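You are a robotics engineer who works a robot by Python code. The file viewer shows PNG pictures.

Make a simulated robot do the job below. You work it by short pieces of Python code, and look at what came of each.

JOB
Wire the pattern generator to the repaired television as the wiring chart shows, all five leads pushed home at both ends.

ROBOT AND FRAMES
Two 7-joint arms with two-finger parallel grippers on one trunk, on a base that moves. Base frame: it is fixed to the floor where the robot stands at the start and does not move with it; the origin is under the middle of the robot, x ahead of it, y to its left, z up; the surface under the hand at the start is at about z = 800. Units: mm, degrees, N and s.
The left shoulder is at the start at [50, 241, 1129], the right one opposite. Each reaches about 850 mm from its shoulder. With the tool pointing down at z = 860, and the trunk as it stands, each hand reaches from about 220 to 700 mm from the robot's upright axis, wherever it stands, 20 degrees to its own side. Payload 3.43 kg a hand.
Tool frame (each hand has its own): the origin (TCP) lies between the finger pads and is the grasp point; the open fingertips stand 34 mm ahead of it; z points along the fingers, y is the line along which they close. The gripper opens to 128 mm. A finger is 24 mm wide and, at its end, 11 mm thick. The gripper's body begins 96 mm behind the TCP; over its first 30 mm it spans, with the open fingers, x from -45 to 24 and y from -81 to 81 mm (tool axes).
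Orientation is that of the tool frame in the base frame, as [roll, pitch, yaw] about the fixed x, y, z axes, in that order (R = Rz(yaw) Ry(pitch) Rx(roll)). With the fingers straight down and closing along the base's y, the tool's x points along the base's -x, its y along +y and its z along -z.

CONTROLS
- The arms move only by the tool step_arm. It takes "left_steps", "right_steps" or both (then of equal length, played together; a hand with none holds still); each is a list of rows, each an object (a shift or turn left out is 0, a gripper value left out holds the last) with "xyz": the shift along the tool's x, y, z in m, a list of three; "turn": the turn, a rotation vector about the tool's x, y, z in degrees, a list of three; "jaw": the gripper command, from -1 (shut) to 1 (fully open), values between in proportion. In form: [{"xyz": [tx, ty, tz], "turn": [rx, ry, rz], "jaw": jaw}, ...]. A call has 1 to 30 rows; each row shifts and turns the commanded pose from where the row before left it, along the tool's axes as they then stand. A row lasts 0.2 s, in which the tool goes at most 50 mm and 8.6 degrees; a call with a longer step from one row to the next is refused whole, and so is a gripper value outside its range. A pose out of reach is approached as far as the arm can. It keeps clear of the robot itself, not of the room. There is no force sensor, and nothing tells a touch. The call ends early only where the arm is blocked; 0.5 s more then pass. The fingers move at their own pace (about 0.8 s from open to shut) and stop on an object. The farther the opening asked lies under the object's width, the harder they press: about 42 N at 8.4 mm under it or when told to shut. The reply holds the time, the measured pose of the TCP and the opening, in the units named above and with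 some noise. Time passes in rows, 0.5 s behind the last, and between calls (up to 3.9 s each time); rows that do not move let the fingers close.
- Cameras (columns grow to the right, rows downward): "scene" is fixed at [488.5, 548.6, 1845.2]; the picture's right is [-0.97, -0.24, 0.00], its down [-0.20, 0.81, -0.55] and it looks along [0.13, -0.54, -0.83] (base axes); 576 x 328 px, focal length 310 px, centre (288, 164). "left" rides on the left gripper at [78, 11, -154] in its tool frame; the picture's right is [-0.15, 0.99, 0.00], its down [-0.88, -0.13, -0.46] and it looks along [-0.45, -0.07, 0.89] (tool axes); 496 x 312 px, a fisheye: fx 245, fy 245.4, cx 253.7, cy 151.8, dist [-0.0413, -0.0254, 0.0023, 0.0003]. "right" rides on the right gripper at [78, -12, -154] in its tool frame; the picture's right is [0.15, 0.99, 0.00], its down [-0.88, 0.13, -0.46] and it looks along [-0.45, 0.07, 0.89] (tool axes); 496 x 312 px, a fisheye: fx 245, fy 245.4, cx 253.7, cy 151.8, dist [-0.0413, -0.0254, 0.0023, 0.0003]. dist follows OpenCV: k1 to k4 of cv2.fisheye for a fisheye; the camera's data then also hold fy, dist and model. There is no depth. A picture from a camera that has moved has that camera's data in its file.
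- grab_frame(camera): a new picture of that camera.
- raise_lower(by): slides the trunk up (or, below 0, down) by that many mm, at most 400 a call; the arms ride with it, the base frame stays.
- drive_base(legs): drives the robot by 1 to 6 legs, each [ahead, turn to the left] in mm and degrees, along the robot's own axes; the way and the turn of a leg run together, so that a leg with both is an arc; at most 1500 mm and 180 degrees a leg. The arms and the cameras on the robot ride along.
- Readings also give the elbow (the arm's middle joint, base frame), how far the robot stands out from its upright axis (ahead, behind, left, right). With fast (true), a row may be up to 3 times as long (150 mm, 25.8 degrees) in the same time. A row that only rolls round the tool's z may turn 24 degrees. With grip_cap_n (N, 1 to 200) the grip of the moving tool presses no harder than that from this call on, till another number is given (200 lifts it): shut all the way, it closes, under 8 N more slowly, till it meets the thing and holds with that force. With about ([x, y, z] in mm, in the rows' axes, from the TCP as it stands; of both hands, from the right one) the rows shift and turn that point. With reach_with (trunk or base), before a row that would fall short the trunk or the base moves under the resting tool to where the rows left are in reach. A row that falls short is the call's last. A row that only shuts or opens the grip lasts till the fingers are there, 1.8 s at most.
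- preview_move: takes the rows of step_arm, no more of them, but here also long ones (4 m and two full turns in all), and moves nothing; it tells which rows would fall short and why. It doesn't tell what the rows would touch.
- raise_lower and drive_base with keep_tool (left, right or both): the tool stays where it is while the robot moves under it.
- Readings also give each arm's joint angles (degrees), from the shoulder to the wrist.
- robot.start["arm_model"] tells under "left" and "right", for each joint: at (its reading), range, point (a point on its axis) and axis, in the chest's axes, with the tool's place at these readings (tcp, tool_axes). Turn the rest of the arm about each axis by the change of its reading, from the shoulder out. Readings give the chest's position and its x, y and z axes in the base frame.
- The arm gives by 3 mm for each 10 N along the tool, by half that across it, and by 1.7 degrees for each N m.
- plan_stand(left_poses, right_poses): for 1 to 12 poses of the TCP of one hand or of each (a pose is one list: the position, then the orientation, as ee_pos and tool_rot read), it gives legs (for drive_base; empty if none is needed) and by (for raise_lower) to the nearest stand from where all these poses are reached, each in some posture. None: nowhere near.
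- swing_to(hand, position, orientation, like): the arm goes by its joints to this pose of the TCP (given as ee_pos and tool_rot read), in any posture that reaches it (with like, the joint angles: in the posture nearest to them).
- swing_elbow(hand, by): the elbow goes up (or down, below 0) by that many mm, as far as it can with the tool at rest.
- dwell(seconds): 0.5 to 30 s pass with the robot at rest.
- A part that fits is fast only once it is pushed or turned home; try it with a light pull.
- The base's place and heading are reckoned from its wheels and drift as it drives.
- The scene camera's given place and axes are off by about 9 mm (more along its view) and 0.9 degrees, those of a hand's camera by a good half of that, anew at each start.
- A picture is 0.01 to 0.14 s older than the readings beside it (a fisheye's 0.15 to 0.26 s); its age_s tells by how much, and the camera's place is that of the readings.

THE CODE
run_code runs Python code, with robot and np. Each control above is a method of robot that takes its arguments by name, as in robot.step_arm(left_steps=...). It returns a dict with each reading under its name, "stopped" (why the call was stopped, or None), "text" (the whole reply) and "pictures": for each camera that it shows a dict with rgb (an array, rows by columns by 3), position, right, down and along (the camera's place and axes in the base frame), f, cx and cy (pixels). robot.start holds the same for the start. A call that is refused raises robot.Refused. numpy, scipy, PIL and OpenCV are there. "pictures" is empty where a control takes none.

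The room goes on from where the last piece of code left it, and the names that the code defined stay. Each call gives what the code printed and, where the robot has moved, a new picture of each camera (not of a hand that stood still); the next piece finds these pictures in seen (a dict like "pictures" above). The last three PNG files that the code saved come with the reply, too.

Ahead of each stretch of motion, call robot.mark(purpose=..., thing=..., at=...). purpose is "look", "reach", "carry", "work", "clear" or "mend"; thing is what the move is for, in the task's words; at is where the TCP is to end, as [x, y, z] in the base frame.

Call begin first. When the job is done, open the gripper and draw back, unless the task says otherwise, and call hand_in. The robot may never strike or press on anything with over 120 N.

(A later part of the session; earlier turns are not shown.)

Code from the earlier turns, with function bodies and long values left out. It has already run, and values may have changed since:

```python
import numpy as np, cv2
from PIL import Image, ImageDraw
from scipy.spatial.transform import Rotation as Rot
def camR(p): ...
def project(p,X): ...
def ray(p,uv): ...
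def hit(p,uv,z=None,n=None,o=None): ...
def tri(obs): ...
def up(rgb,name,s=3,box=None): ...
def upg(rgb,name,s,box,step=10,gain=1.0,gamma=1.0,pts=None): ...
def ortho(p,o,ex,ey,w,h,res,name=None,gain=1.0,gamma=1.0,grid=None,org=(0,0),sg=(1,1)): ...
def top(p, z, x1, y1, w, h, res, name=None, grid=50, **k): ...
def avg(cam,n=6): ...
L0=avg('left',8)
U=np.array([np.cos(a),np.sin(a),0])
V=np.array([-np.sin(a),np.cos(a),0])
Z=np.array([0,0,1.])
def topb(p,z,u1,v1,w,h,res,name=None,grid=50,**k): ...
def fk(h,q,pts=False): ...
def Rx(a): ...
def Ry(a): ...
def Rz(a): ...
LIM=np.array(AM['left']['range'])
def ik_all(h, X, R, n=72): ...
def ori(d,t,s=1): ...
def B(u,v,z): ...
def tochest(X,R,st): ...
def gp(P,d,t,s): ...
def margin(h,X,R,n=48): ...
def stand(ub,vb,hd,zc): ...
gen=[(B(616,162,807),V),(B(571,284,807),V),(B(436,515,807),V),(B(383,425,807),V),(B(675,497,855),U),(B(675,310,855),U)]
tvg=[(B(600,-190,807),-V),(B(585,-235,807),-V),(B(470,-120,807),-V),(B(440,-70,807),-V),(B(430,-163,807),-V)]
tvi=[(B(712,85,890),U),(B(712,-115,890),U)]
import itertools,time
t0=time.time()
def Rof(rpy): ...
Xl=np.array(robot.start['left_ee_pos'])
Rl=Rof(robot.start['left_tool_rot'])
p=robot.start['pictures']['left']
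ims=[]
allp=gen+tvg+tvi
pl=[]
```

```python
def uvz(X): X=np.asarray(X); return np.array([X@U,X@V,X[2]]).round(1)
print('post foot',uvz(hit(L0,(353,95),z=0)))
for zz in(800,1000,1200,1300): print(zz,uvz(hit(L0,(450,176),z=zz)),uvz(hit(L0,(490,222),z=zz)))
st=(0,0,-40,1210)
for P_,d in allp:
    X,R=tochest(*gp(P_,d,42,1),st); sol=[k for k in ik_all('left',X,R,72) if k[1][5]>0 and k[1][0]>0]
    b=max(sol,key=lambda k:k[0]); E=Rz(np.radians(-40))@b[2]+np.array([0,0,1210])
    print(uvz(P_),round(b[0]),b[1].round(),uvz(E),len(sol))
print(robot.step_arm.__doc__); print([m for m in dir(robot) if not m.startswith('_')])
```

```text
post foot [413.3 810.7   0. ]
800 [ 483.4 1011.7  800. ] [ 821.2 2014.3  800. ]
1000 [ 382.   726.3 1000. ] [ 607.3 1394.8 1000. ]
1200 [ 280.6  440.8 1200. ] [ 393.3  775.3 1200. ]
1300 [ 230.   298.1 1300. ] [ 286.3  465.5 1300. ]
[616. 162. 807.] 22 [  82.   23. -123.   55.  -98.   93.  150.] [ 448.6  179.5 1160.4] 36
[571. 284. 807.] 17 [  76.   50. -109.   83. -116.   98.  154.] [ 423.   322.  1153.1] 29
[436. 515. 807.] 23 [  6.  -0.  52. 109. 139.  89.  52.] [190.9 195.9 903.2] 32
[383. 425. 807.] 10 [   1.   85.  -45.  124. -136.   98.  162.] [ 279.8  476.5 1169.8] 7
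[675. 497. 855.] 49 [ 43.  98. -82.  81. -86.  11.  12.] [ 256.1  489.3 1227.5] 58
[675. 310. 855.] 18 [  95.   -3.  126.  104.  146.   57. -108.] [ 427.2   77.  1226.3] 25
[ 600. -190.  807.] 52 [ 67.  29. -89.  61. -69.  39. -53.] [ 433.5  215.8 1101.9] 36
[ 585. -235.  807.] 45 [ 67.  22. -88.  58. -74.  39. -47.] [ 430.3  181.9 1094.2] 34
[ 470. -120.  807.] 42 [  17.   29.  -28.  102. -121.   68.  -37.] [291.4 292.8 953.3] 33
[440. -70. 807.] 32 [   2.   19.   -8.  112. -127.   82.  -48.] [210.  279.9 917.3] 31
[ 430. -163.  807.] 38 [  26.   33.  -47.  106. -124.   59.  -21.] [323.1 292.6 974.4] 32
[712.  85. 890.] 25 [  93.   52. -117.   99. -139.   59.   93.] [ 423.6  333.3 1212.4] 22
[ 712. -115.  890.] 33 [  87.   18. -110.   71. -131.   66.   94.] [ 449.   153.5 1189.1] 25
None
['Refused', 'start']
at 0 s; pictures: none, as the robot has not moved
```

```python
LOG=[]
def show(r,keys=('t','left_ee_pos','left_tool_rot','left_opening','left_joint angles','left_elbow','robot x, y, heading','chest position','stopped')):
    LOG.append({k:v for k,v in r.items() if k!='pictures'})
    print({k:r.get(k) for k in keys})
robot.mark(purpose='reach',thing='blue lead',at=B(571,267,827).round().tolist())
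r=robot.drive_base(legs=[[0,-40]]); show(r); print(r['text'])
r=robot.raise_lower(by=80); show(r); print(r['text'])
```

```text
{'t': 2.6, 'left_ee_pos': [275.5, -130.4, 1246.4], 'left_tool_rot': [180.0, 0.0, 138.1], 'left_opening': 128.0, 'left_joint angles': [135.9, 23.8, -77.0, 91.0, -42.7, 115.2, -96.4], 'left_elbow': [419.6, 96.2, 1340.2], 'robot x, y, heading': [0.2, -1.2, -41.7], 'chest position': [0.4, -1.2, 1128.4], 'stopped': None}
t: 2.6
left_ee_pos: [275.5, -130.4, 1246.4]
left_tool_rot: [180.0, 0.0, 138.1]
left_opening: 128.0
left_joint angles: [135.9, 23.8, -77.0, 91.0, -42.7, 115.2, -96.4]
left_elbow: [419.6, 96.2, 1340.2]
right_ee_pos: [108.2, -428.3, 1245.5]
right_tool_rot: [180.0, 0.0, 138.1]
right_opening: 128.0
right_joint angles: [-17.8, 143.5, 52.7, 86.1, 141.8, -108.5, 39.1]
right_elbow: [-170.8, -400.2, 1371.4]
trunk travel left (down, up): [-300.0, 101.0]
robot x, y, heading: [0.2, -1.2, -41.7]
stands out: [413.0, 280.0, 413.0, 488.0]
chest position: [0.4, -1.2, 1128.4]
chest axes: [[0.7452, -0.6668, 0.0], [0.6668, 0.7452, 0.0001], [-0.0001, -0.0001, 1.0]]
{'t': 4.1, 'left_ee_pos': [276.9, -131.1, 1325.9], 'left_tool_rot': [-179.9, 0.0, 138.1], 'left_opening': 128.0, 'left_joint angles': [135.9, 23.8, -77.0, 91.1, -42.7, 115.2, -96.3], 'left_elbow': [419.0, 91.0, 1423.1], 'robot x, y, heading': [0.2, -1.2, -41.7], 'chest position': [-0.4, 0.1, 1208.9], 'stopped': None}
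t: 4.1
left_ee_pos: [276.9, -131.1, 1325.9]
left_tool_rot: [-179.9, 0.0, 138.1]
left_opening: 128.0
left_joint angles: [135.9, 23.8, -77.0, 91.1, -42.7, 115.2, -96.3]
left_elbow: [419.0, 91.0, 1423.1]
right_ee_pos: [107.1, -428.1, 1325.2]
right_tool_rot: [180.0, 0.0, 138.1]
right_opening: 128.0
right_joint angles: [-17.9, 143.4, 52.9, 86.1, 141.7, -108.6, 39.2]
right_elbow: [-172.9, -400.6, 1449.9]
trunk travel left (down, up): [-380.0, 21.0]
robot x, y, heading: [0.2, -1.2, -41.7]
stands out: [414.0, 280.0, 414.0, 488.0]
chest position: [-0.4, 0.1, 1208.9]
chest axes: [[0.745, -0.6671, -0.0003], [0.6671, 0.745, 0.0], [0.0002, -0.0002, 1.0]]
at 4 s; pictures: scene, right, left
```

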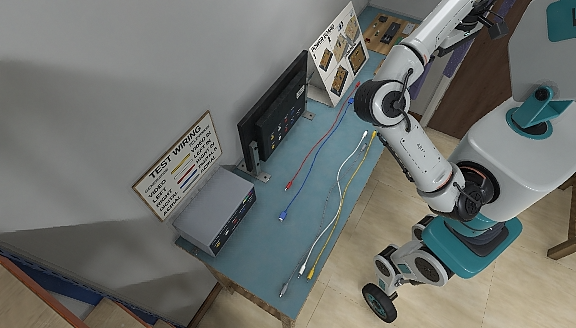

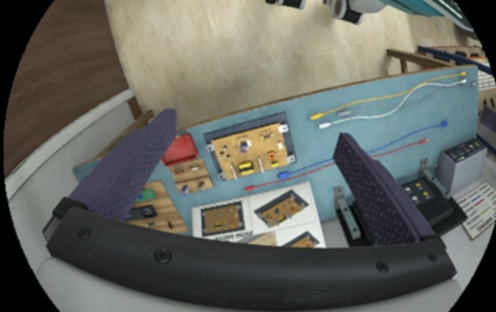

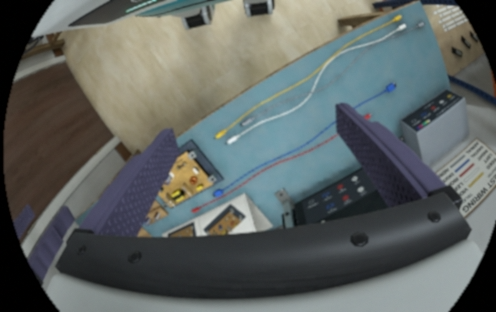

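```python
L1=avg('left',6); R1=avg('right',6)
print({k:L1[k] for k in('position','right','down','along')}); print({k:seen['left'][k] for k in('position','right','down','along')})
topb(L1,807,800,600,1200,500,0.75,'a.png'); topb(R1,807,800,600,1200,500,0.75,'b.png')
ortho(L1,U*860+V*600+Z*1150,-V,-Z,450,300,0.35,'c.png')
```

```text
{'position': array([ 227.4,  -70.4, 1478.3]), 'right': array([ 0.7688,  0.6395, -0.0016]), 'down': array([ 0.5698, -0.6839,  0.4557]), 'along': array([ 0.2903, -0.3512, -0.8901])}
{'position': array([ 227.4,  -70.4, 1478.3]), 'right': array([ 0.7688,  0.6395, -0.0016]), 'down': array([ 0.5698, -0.6839,  0.4557]), 'along': array([ 0.2903, -0.3512, -0.8901])}
at 4 s; pictures: a.png, b.png, c.png
```

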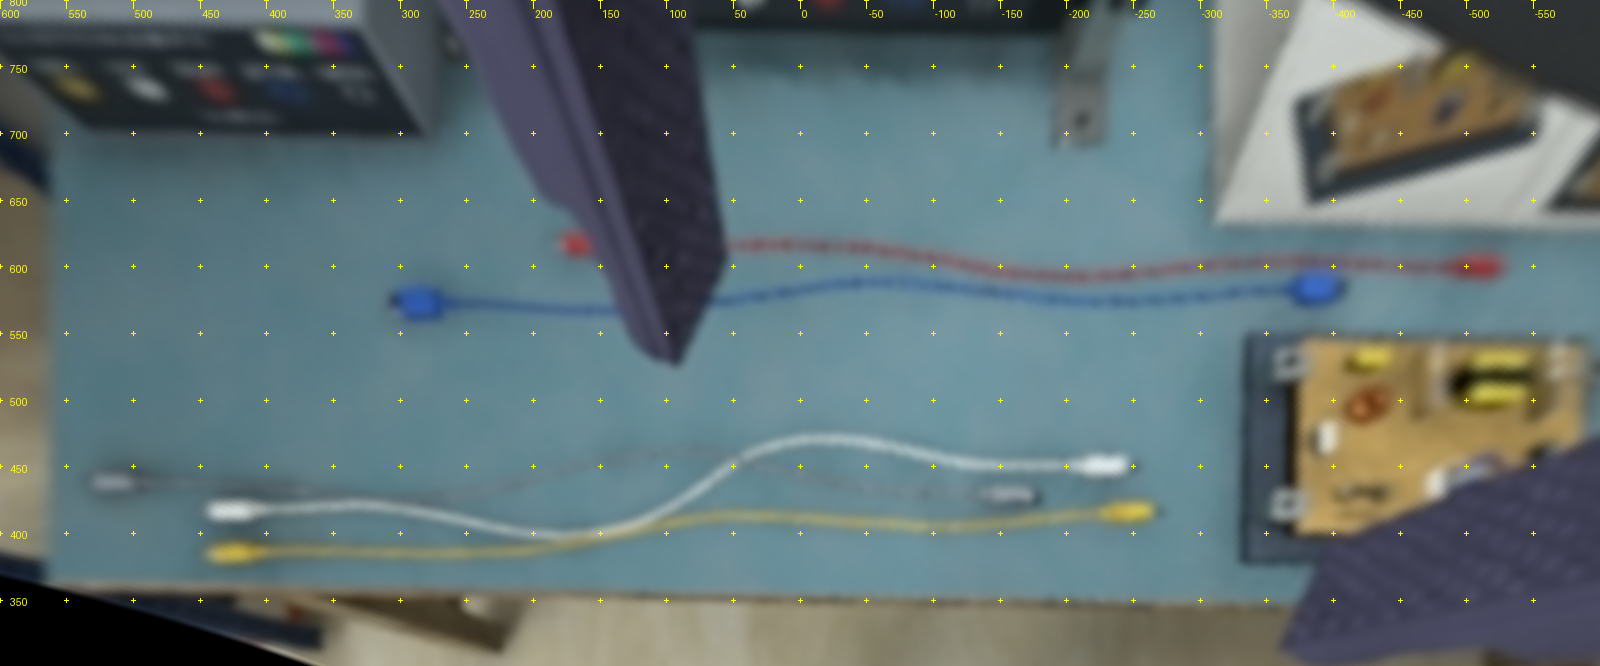

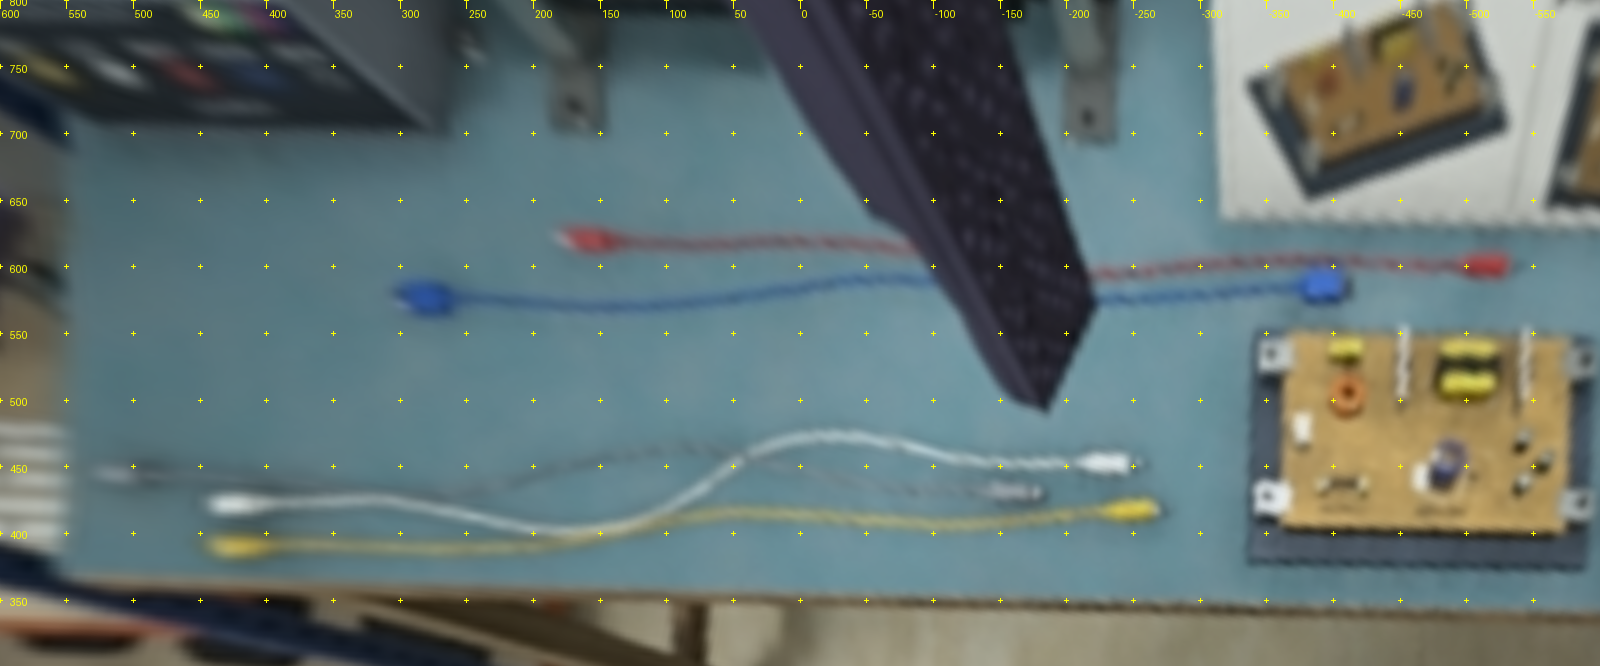

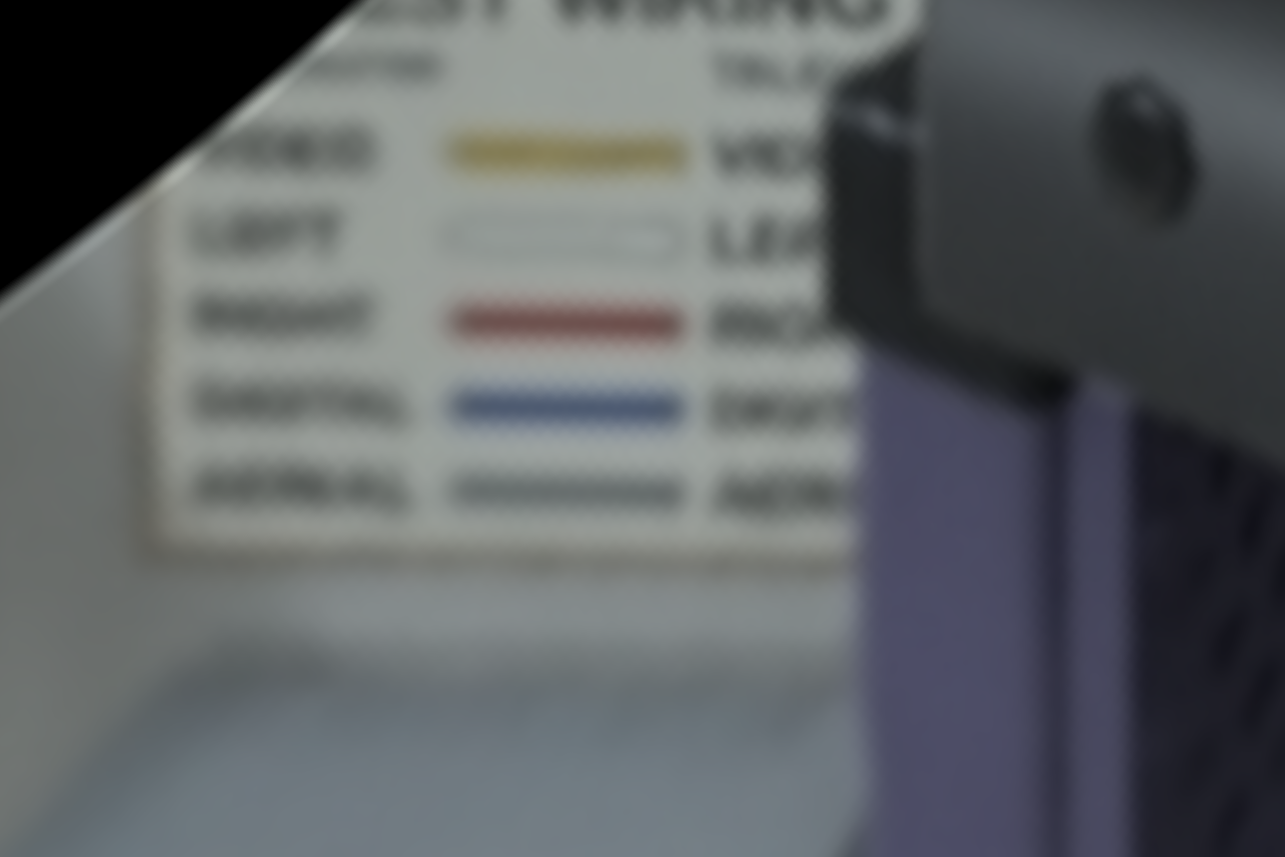

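```python
a=np.radians(-17.0); U=np.array([np.cos(a),np.sin(a),0]); V=np.array([-np.sin(a),np.cos(a),0])
def hd(deg): d=np.radians(deg); return U*np.cos(d)+V*np.sin(d)
def rpy(R): return Rot.from_matrix(R).as_euler('xyz',degrees=True)
CAMP=np.array([78,11,-154.]); CAMR=Rl.T@camR(L0)
def vcam(X,R):
    p=dict(L0); M=R@CAMR; p['position']=X+R@CAMP; p['right'],p['down'],p['along']=M.T; return p
def rows_between(X0,R0_,X1,R1_,vmax=45,amax=8,jaw=None,nmin=1):
    rv=Rot.from_matrix(R0_.T@R1_).as_rotvec(); n=int(max(nmin,np.ceil(np.linalg.norm(X1-X0)/vmax),np.ceil(np.degrees(np.linalg.norm(rv))/amax)))
    return [(X0+(X1-X0)*i/n,R0_@Rot.from_rotvec(rv*i/n).as_matrix()) for i in range(1,n+1)]
def to_rows(X,R,poses,jaws=None):
    rows=[]
    for i,(Xn,Rn) in enumerate(poses):
        row={'xyz':(R.T@(Xn-X)/1000).tolist(),'turn':Rot.from_matrix(R.T@Rn).as_rotvec(degrees=True).tolist()}
        if jaws is not None and jaws[i] is not None: row['jaw']=float(jaws[i])
        rows.append(row); X,R=Xn,Rn
    return rows
ST=(0,0,-41.85,1209)
chartB=B(860,228,1008)
for h_,u_,v_,z_,t_ in[(0,520,60,1080,45),(30,540,130,1060,45),(60,560,180,1050,45),(75,565,200,1040,45),(90,570,210,1040,42),(90,570,230,950,42)]:
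    X=B(u_,v_,z_); R=ori(hd(h_),t_); p=vcam(X,R)
    sol=[k for k in ik_all('left',*tochest(X,R,ST),72) if k[1][5]>0 and k[1][0]>0 and k[1][2]<0]
    b=max(sol,key=lambda k:k[0]) if sol else None
    print(h_,project(p,chartB).round(),project(p,B(735,-15,920)).round(),project(p,B(700,356,855)).round(), b and (round(b[0]),b[1].round()))
X0=np.array([276.2,-130.7,1326.3]); R0t=Rof([180,0,138.1])
Xa=B(520,60,1080); Ra=ori(hd(0),45)
mid=[(X0+(Xa-X0)*s, ori(hd(155.1+204.9*s),45*s)) for s in np.linspace(0,1,9)[1:]]
mid+=[(B(560,180,1050),ori(hd(60),45)),(B(570,230,950),ori(hd(90),42)),gp(B(571,284,807),V,42,1)]
r=robot.preview_move(left_steps=to_rows(X0,R0t,mid)); print(r['text'])
```

```text
0 [151.   4.] [294.  55.] [120. 122.] (5, array([  86.,   58.,  -76.,  139., -129.,  108.,   96.]))
30 [281. -28.] [398. 102.] [193.  71.] (13, array([ 127.,   50., -128.,  131., -113.,   98.,  129.]))
60 [402.  17.] [441. 210.] [270.  66.] (13, array([ 126.,   45., -134.,  114., -100.,  102.,  143.]))
75 [450.  60.] [434. 270.] [305.  76.] (11, array([ 123.,   43., -135.,  104.,  -94.,  104.,  149.]))
90 [479. 115.] [398. 315.] [332.  86.] (10, array([ 122.,   42., -136.,   93.,  -86.,  105.,  153.]))
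90 [519. 104.] [423. 346.] [348.  66.] (15, array([ 108.,   47., -132.,   93.,  -95.,  100.,  157.]))
every row is in reach
at 4 s; pictures: scene
```

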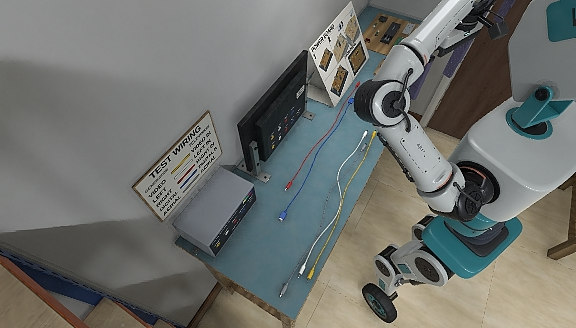

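```python
CMD=[X0.copy(),R0t.copy()]; VIEWS={}
def jw(o): return float(np.clip(o/64-1,-1,1))
def meas(r): return np.array(r['left_ee_pos']),Rof(r['left_tool_rot'])
def go(poses,jaws=None,name=None,navg=4,**kw):
    r=None
    for i in range(0,len(poses),30):
        ps=poses[i:i+30]; js=None if jaws is None else jaws[i:i+30]
        r=robot.step_arm(left_steps=to_rows(CMD[0],CMD[1],ps,js),**kw)
        CMD[0],CMD[1]=ps[-1][0].copy(),ps[-1][1].copy()
        LOG.append({**{k:v for k,v in r.items() if k!='pictures'},'cmd':(CMD[0].copy(),CMD[1].copy())})
        if r['stopped']: print('STOPPED',r['text']); break
    X,R=meas(r)
    dR=Rot.from_matrix(R@CMD[1].T).as_rotvec(degrees=True)
    print('t',r['t'],'tcp',uvz(X),'err',uvz(X-CMD[0]),'rot err',uvz(dR),'open',r['left_opening'],'q',r['left_joint angles'],'chest z',r['chest position'][2])
    if name:
        p=avg('left',navg); p['cmd']=(CMD[0].copy(),CMD[1].copy()); p['meas']=(X,R); p['open']=r['left_opening']; p['q']=r['left_joint angles']; p['chest']=r['chest position']; VIEWS[name]=p
        print('cam in cmd tool',(CMD[1].T@(p['position']-CMD[0])).round(1),'in meas tool',(R.T@(p['position']-X)).round(1))
    return r
Xa=B(590,60,1040)
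n=29
poses=[(X0+(Xa-X0)*s, ori(hd(155.1+204.9*s),45*s)) for s in np.linspace(0,1,n+1)[1:]]
rows=to_rows(CMD[0],CMD[1],poses); print(max(np.linalg.norm(r_['turn']) for r_ in rows))
pv=robot.preview_move(left_steps=rows); print(pv['text'])
if 'every row is in reach' in pv['text']:
    r=go(poses,[jw(128-48*(i+1)/n) if i%6==4 else None for i in range(n)],'v1'); print(r['text'])
    up(VIEWS['v1']['rgb'],'a.png',3)
```

```text
7.233694045138904
every row is in reach
t 10.5 tcp [ 587.3   61.4 1039.6] err [-2.7  1.4 -0.4] rot err [ 0.  -0.   0.2] open 80.0 q [119.7, 54.8, -124.5, 127.2, -128.2, 78.7, 103.3] chest z 1209.0
cam in cmd tool [  76.2   10.7 -155.4] in meas tool [  78.4   11.9 -153.8]
t: 10.5
left_ee_pos: [579.6, -113.0, 1039.6]
left_tool_rot: [-180.0, -45.0, -16.8]
left_opening: 80.0
left_joint angles: [119.7, 54.8, -124.5, 127.2, -128.2, 78.7, 103.3]
left_elbow: [488.8, 214.8, 1293.4]
right_ee_pos: [107.4, -427.4, 1326.7]
right_tool_rot: [180.0, 0.1, 138.1]
right_opening: 128.0
right_joint angles: [-17.9, 143.4, 52.9, 86.0, 141.7, -108.6, 39.2]
right_elbow: [-172.9, -400.6, 1449.9]
left joints allow a turn about the tool's z of: [280.0, -80.0]
trunk travel left (down, up): [-380.0, 21.0]
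robot x, y, heading: [0.2, -1.2, -41.7]
stands out: [558.0, 280.0, 553.0, 488.0]
chest position: [-0.6, 0.4, 1209.0]
chest axes: [[0.745, -0.667, 0.0001], [0.667, 0.745, -0.0001], [-0.0001, 0.0001, 1.0]]
at 11 s; pictures: scene, left, a.png
```

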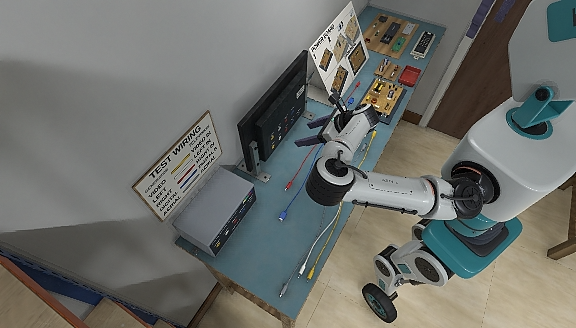

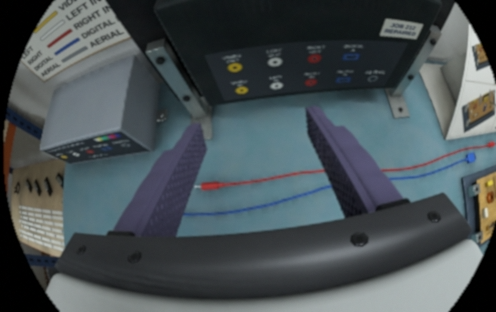

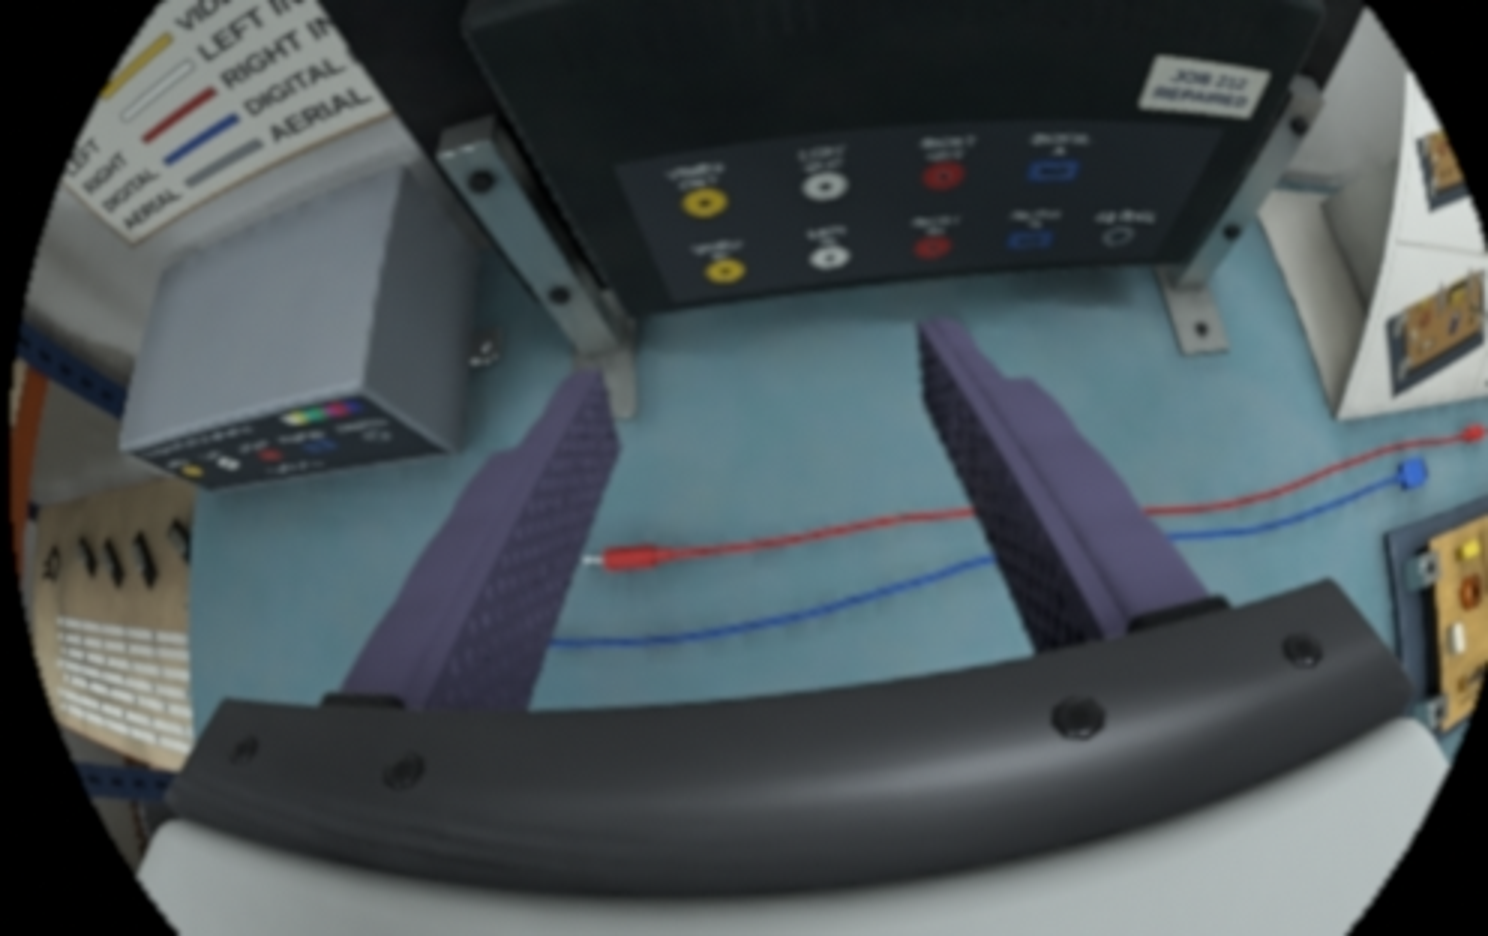

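```python
def path(wps,vmax=45,amax=8):
    X,R=CMD; out=[]
    for Xn,Rn in wps:
        out+=rows_between(X,R,Xn,Rn,vmax,amax); X,R=Xn,Rn
    return out
def check(poses):
    ps=poses if len(poses)<=30 else poses[len(poses)%2==0::2]
    pv=robot.preview_move(left_steps=to_rows(CMD[0],CMD[1],ps))
    ok='every row is in reach' in pv['text']
    if not ok: print(pv['text'])
    return ok
poses=path([(B(590,215,1010),ori(hd(55),44))])
print(project(vcam(*poses[-1]),chartB))
if check(poses):
    r=go(poses,[jw(56)]+[None]*(len(poses)-1),'v2')
    up(VIEWS['v2']['rgb'],'a.png',3)
    ortho(VIEWS['v2'],U*860+V*600+Z*1200,-V,-Z,450,300,0.35,'b.png')
    ortho(VIEWS['v1'],U*738+V*130+Z*1000,-V,-Z,300,150,0.2,'c.png',gamma=0.7)
```

```text
[406.78397098   6.33434929]
t 12.3 tcp [ 589.4  214.1 1010.4] err [-0.6 -0.9  0.4] rot err [-0.4  0.1  0.3] open 56.0 q [113.9, 56.9, -125.2, 113.3, -115.7, 101.7, 133.5] chest z 1211.3
cam in cmd tool [  78.8   11.8 -153.4] in meas tool [  78.2   12.  -152.9]
at 12 s; pictures: scene, left, a.png, b.png, c.png
```

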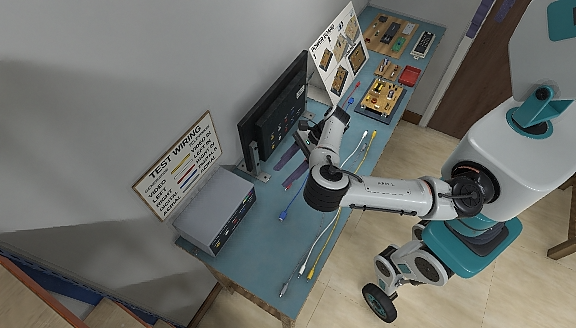

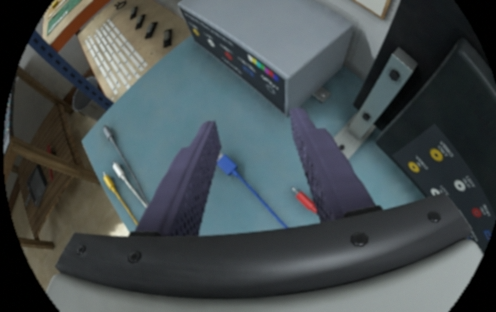

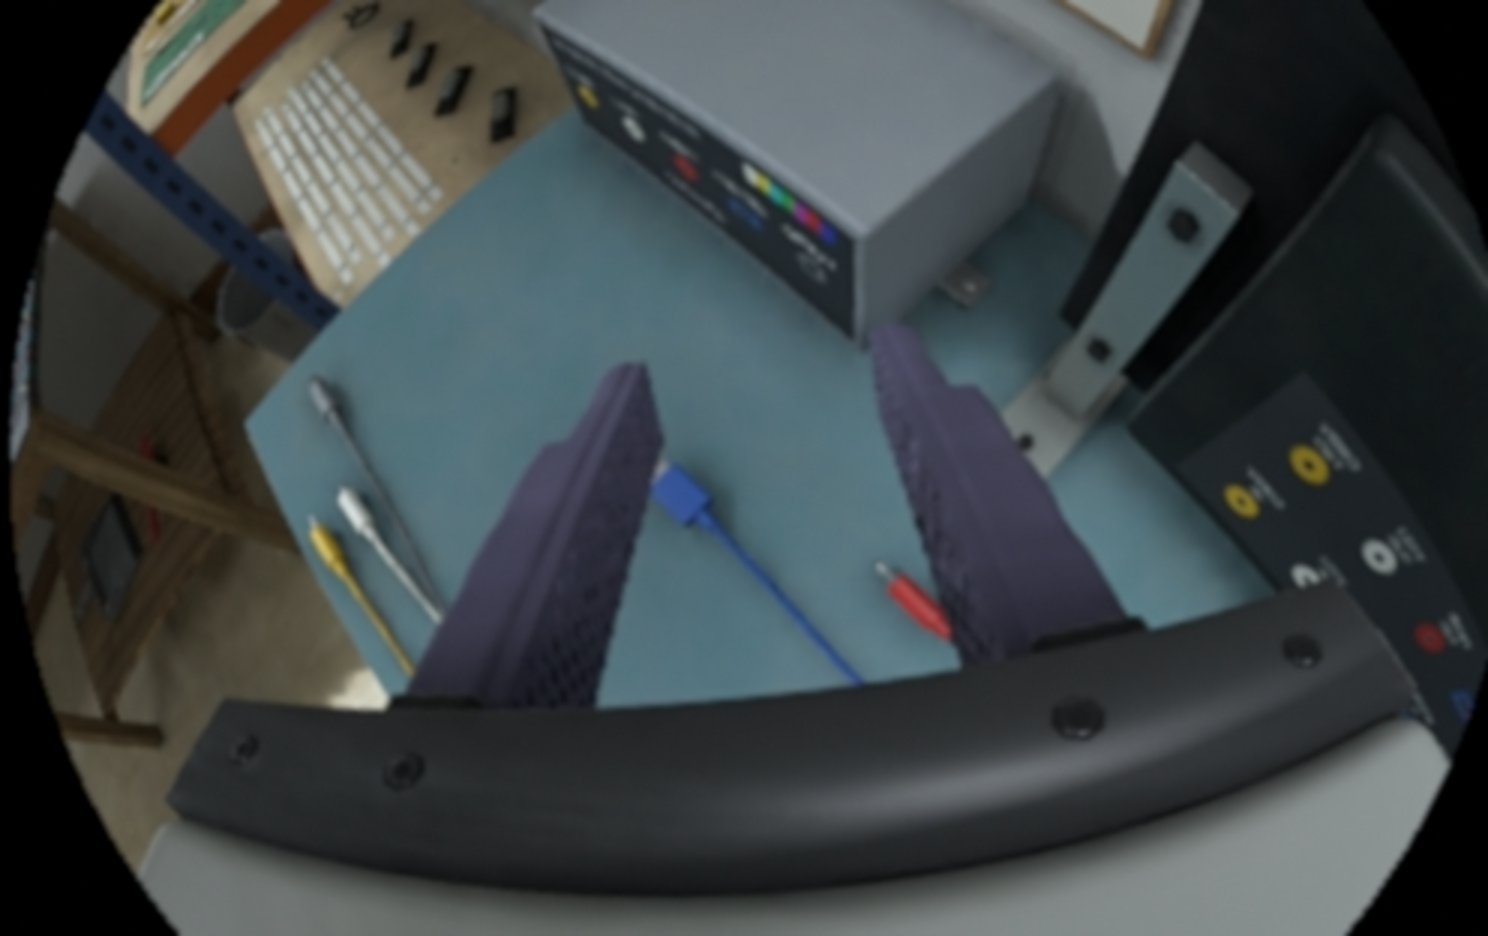

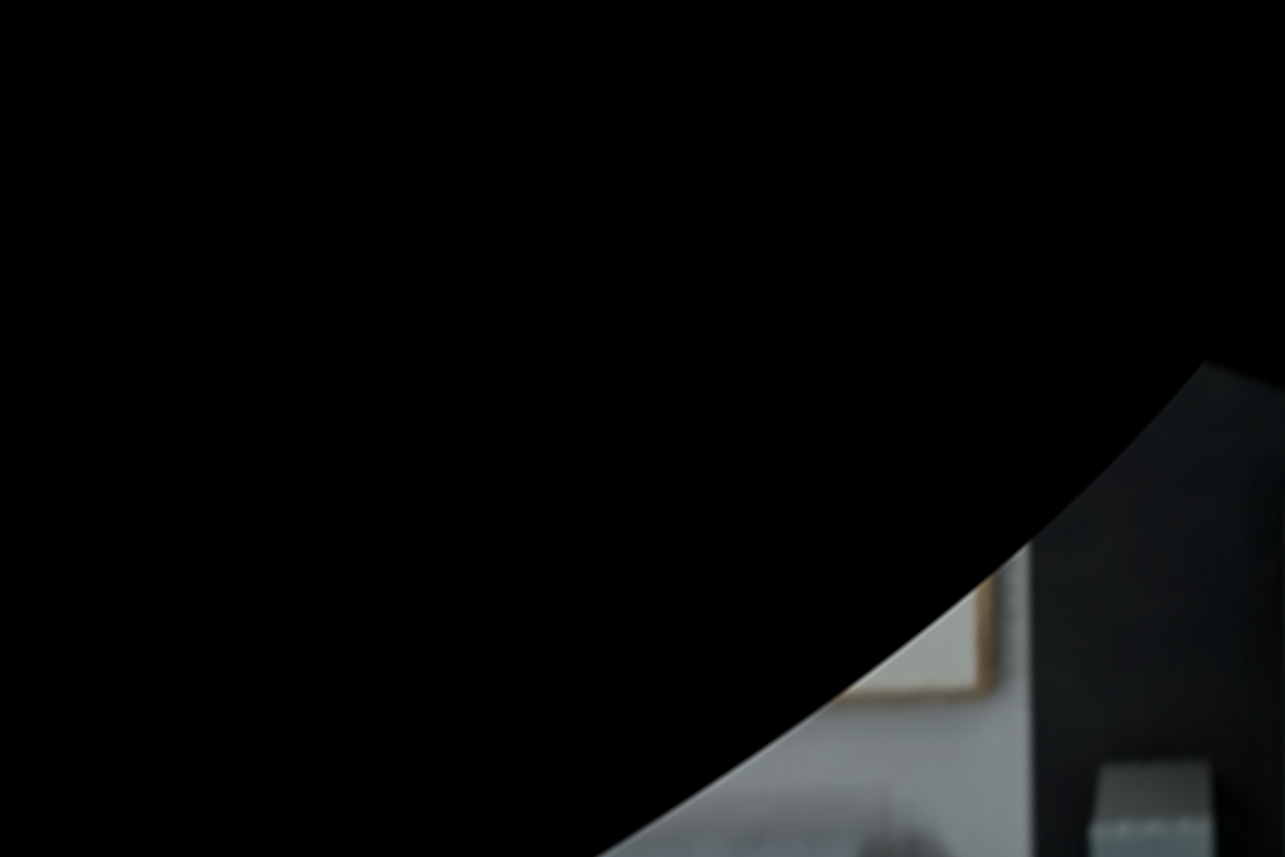

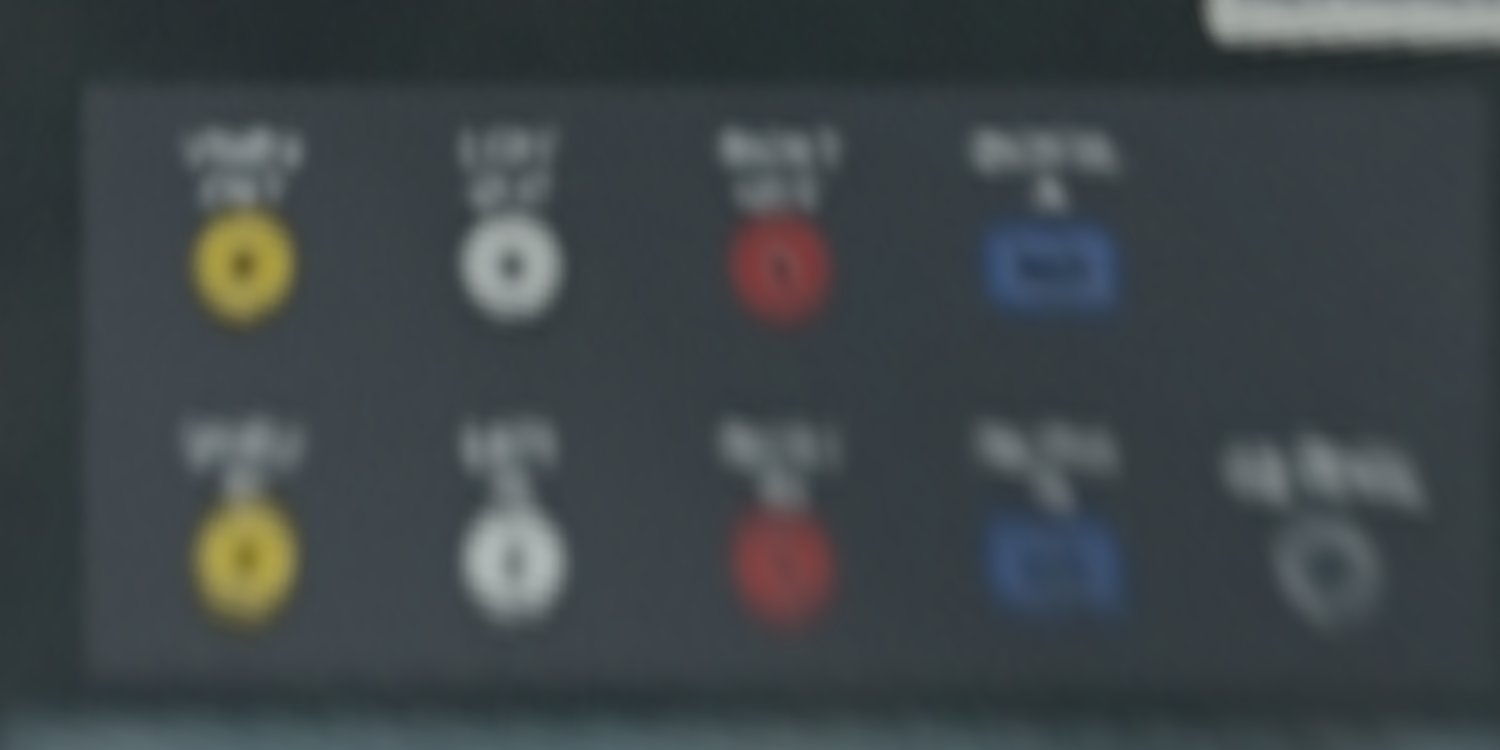

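```python
T=42
Xg,Rg=gp(B(572,285,807),V,T,1)
poses=path([(Xg+B(0,-10,75),Rg)])
if check(poses):
    r=go(poses,[jw(44)]+[None]*(len(poses)-1),'v3',navg=6)
    up(VIEWS['v3']['rgb'],'a.png',3)
for k,p in VIEWS.items():
    X,R=fk('left',np.array(p['q'])); Rb=Rz(np.radians(-41.85)); X=Rb@X+np.array([0,0,p['chest'][2]]); R=Rb@R
    print(k,'fk-meas',(X-p['meas'][0]).round(1),Rot.from_matrix(R@p['meas'][1].T).as_rotvec(degrees=True).round(2),'cam in fk',(R.T@(p['position']-X)).round(1),Rot.from_matrix((R.T@camR(p))@CAMR.T).as_rotvec(degrees=True).round(2),Rot.from_matrix((p['meas'][1].T@camR(p))@CAMR.T).as_rotvec(degrees=True).round(2))
```

```text
t 13.8 tcp [571.7 258.3 903.8] err [-0.3  1.4  1.7] rot err [0.  0.3 0.3] open 44.0 q [96.9, 51.4, -124.7, 90.9, -103.9, 98.8, 155.4] chest z 1211.5
cam in cmd tool [  78.9   12.7 -152. ] in meas tool [  76.7   12.  -151.7]
v1 fk-meas [ 0.1 -1.3  0.8] [ 0.05 -0.01  0.11] cam in fk [  77.5   10.5 -153.6] [ 0.02 -0.07  0.06] [ 0.13 -0.07  0.01]
v2 fk-meas [-0.5  0.4  0.8] [ 0.04 -0.07 -0.08] cam in fk [  78.    12.7 -152.2] [ 0.08 -0.03 -0.02] [0.01 0.05 0.03]
v3 fk-meas [-0.5 -0.6  0.3] [-0.03 -0.02 -0.11] cam in fk [  77.1   12.5 -151. ] [ 0.19 -0.06 -0.03] [ 0.1  -0.08  0.04]
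at 14 s; pictures: scene, left, a.png
```

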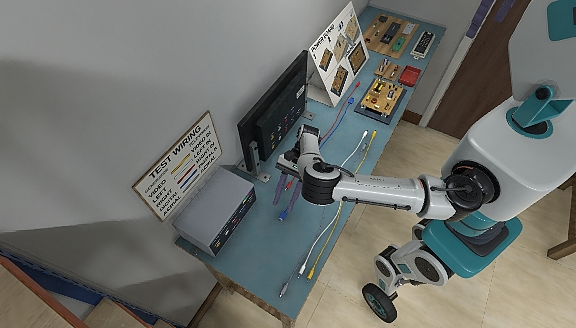

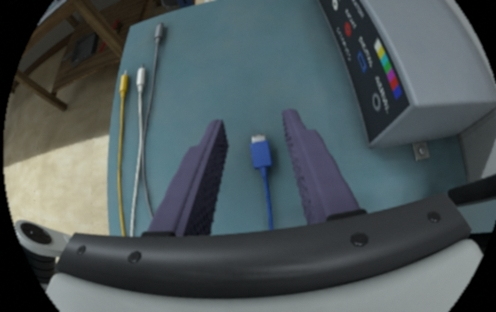

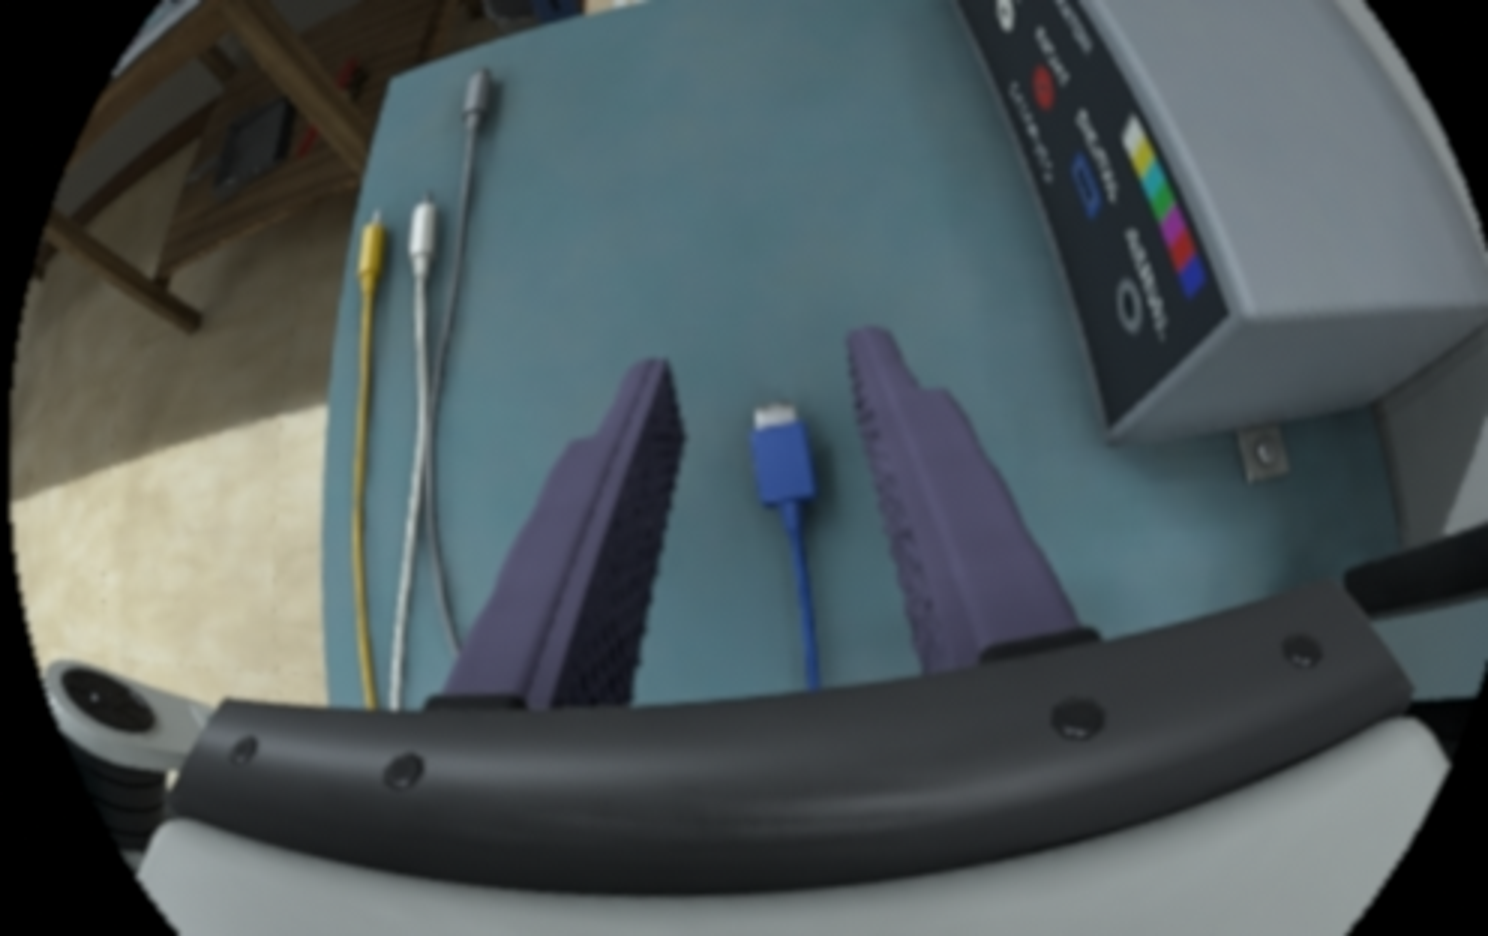

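```python
VIEWS['L1']=L1; L1['open']=128
ims=[upg(VIEWS[k]['rgb'],None,8,(160,98,355,160),gamma=0.7) for k in('L1','v1','v2','v3')]
Image.fromarray(np.vstack([np.array(i) for i in ims])).save('a.png')
upg(VIEWS['v3']['rgb'],'b.png',7,(225,0,450,200),gamma=0.7)
```

```text
at 14 s; pictures: a.png, b.png
```

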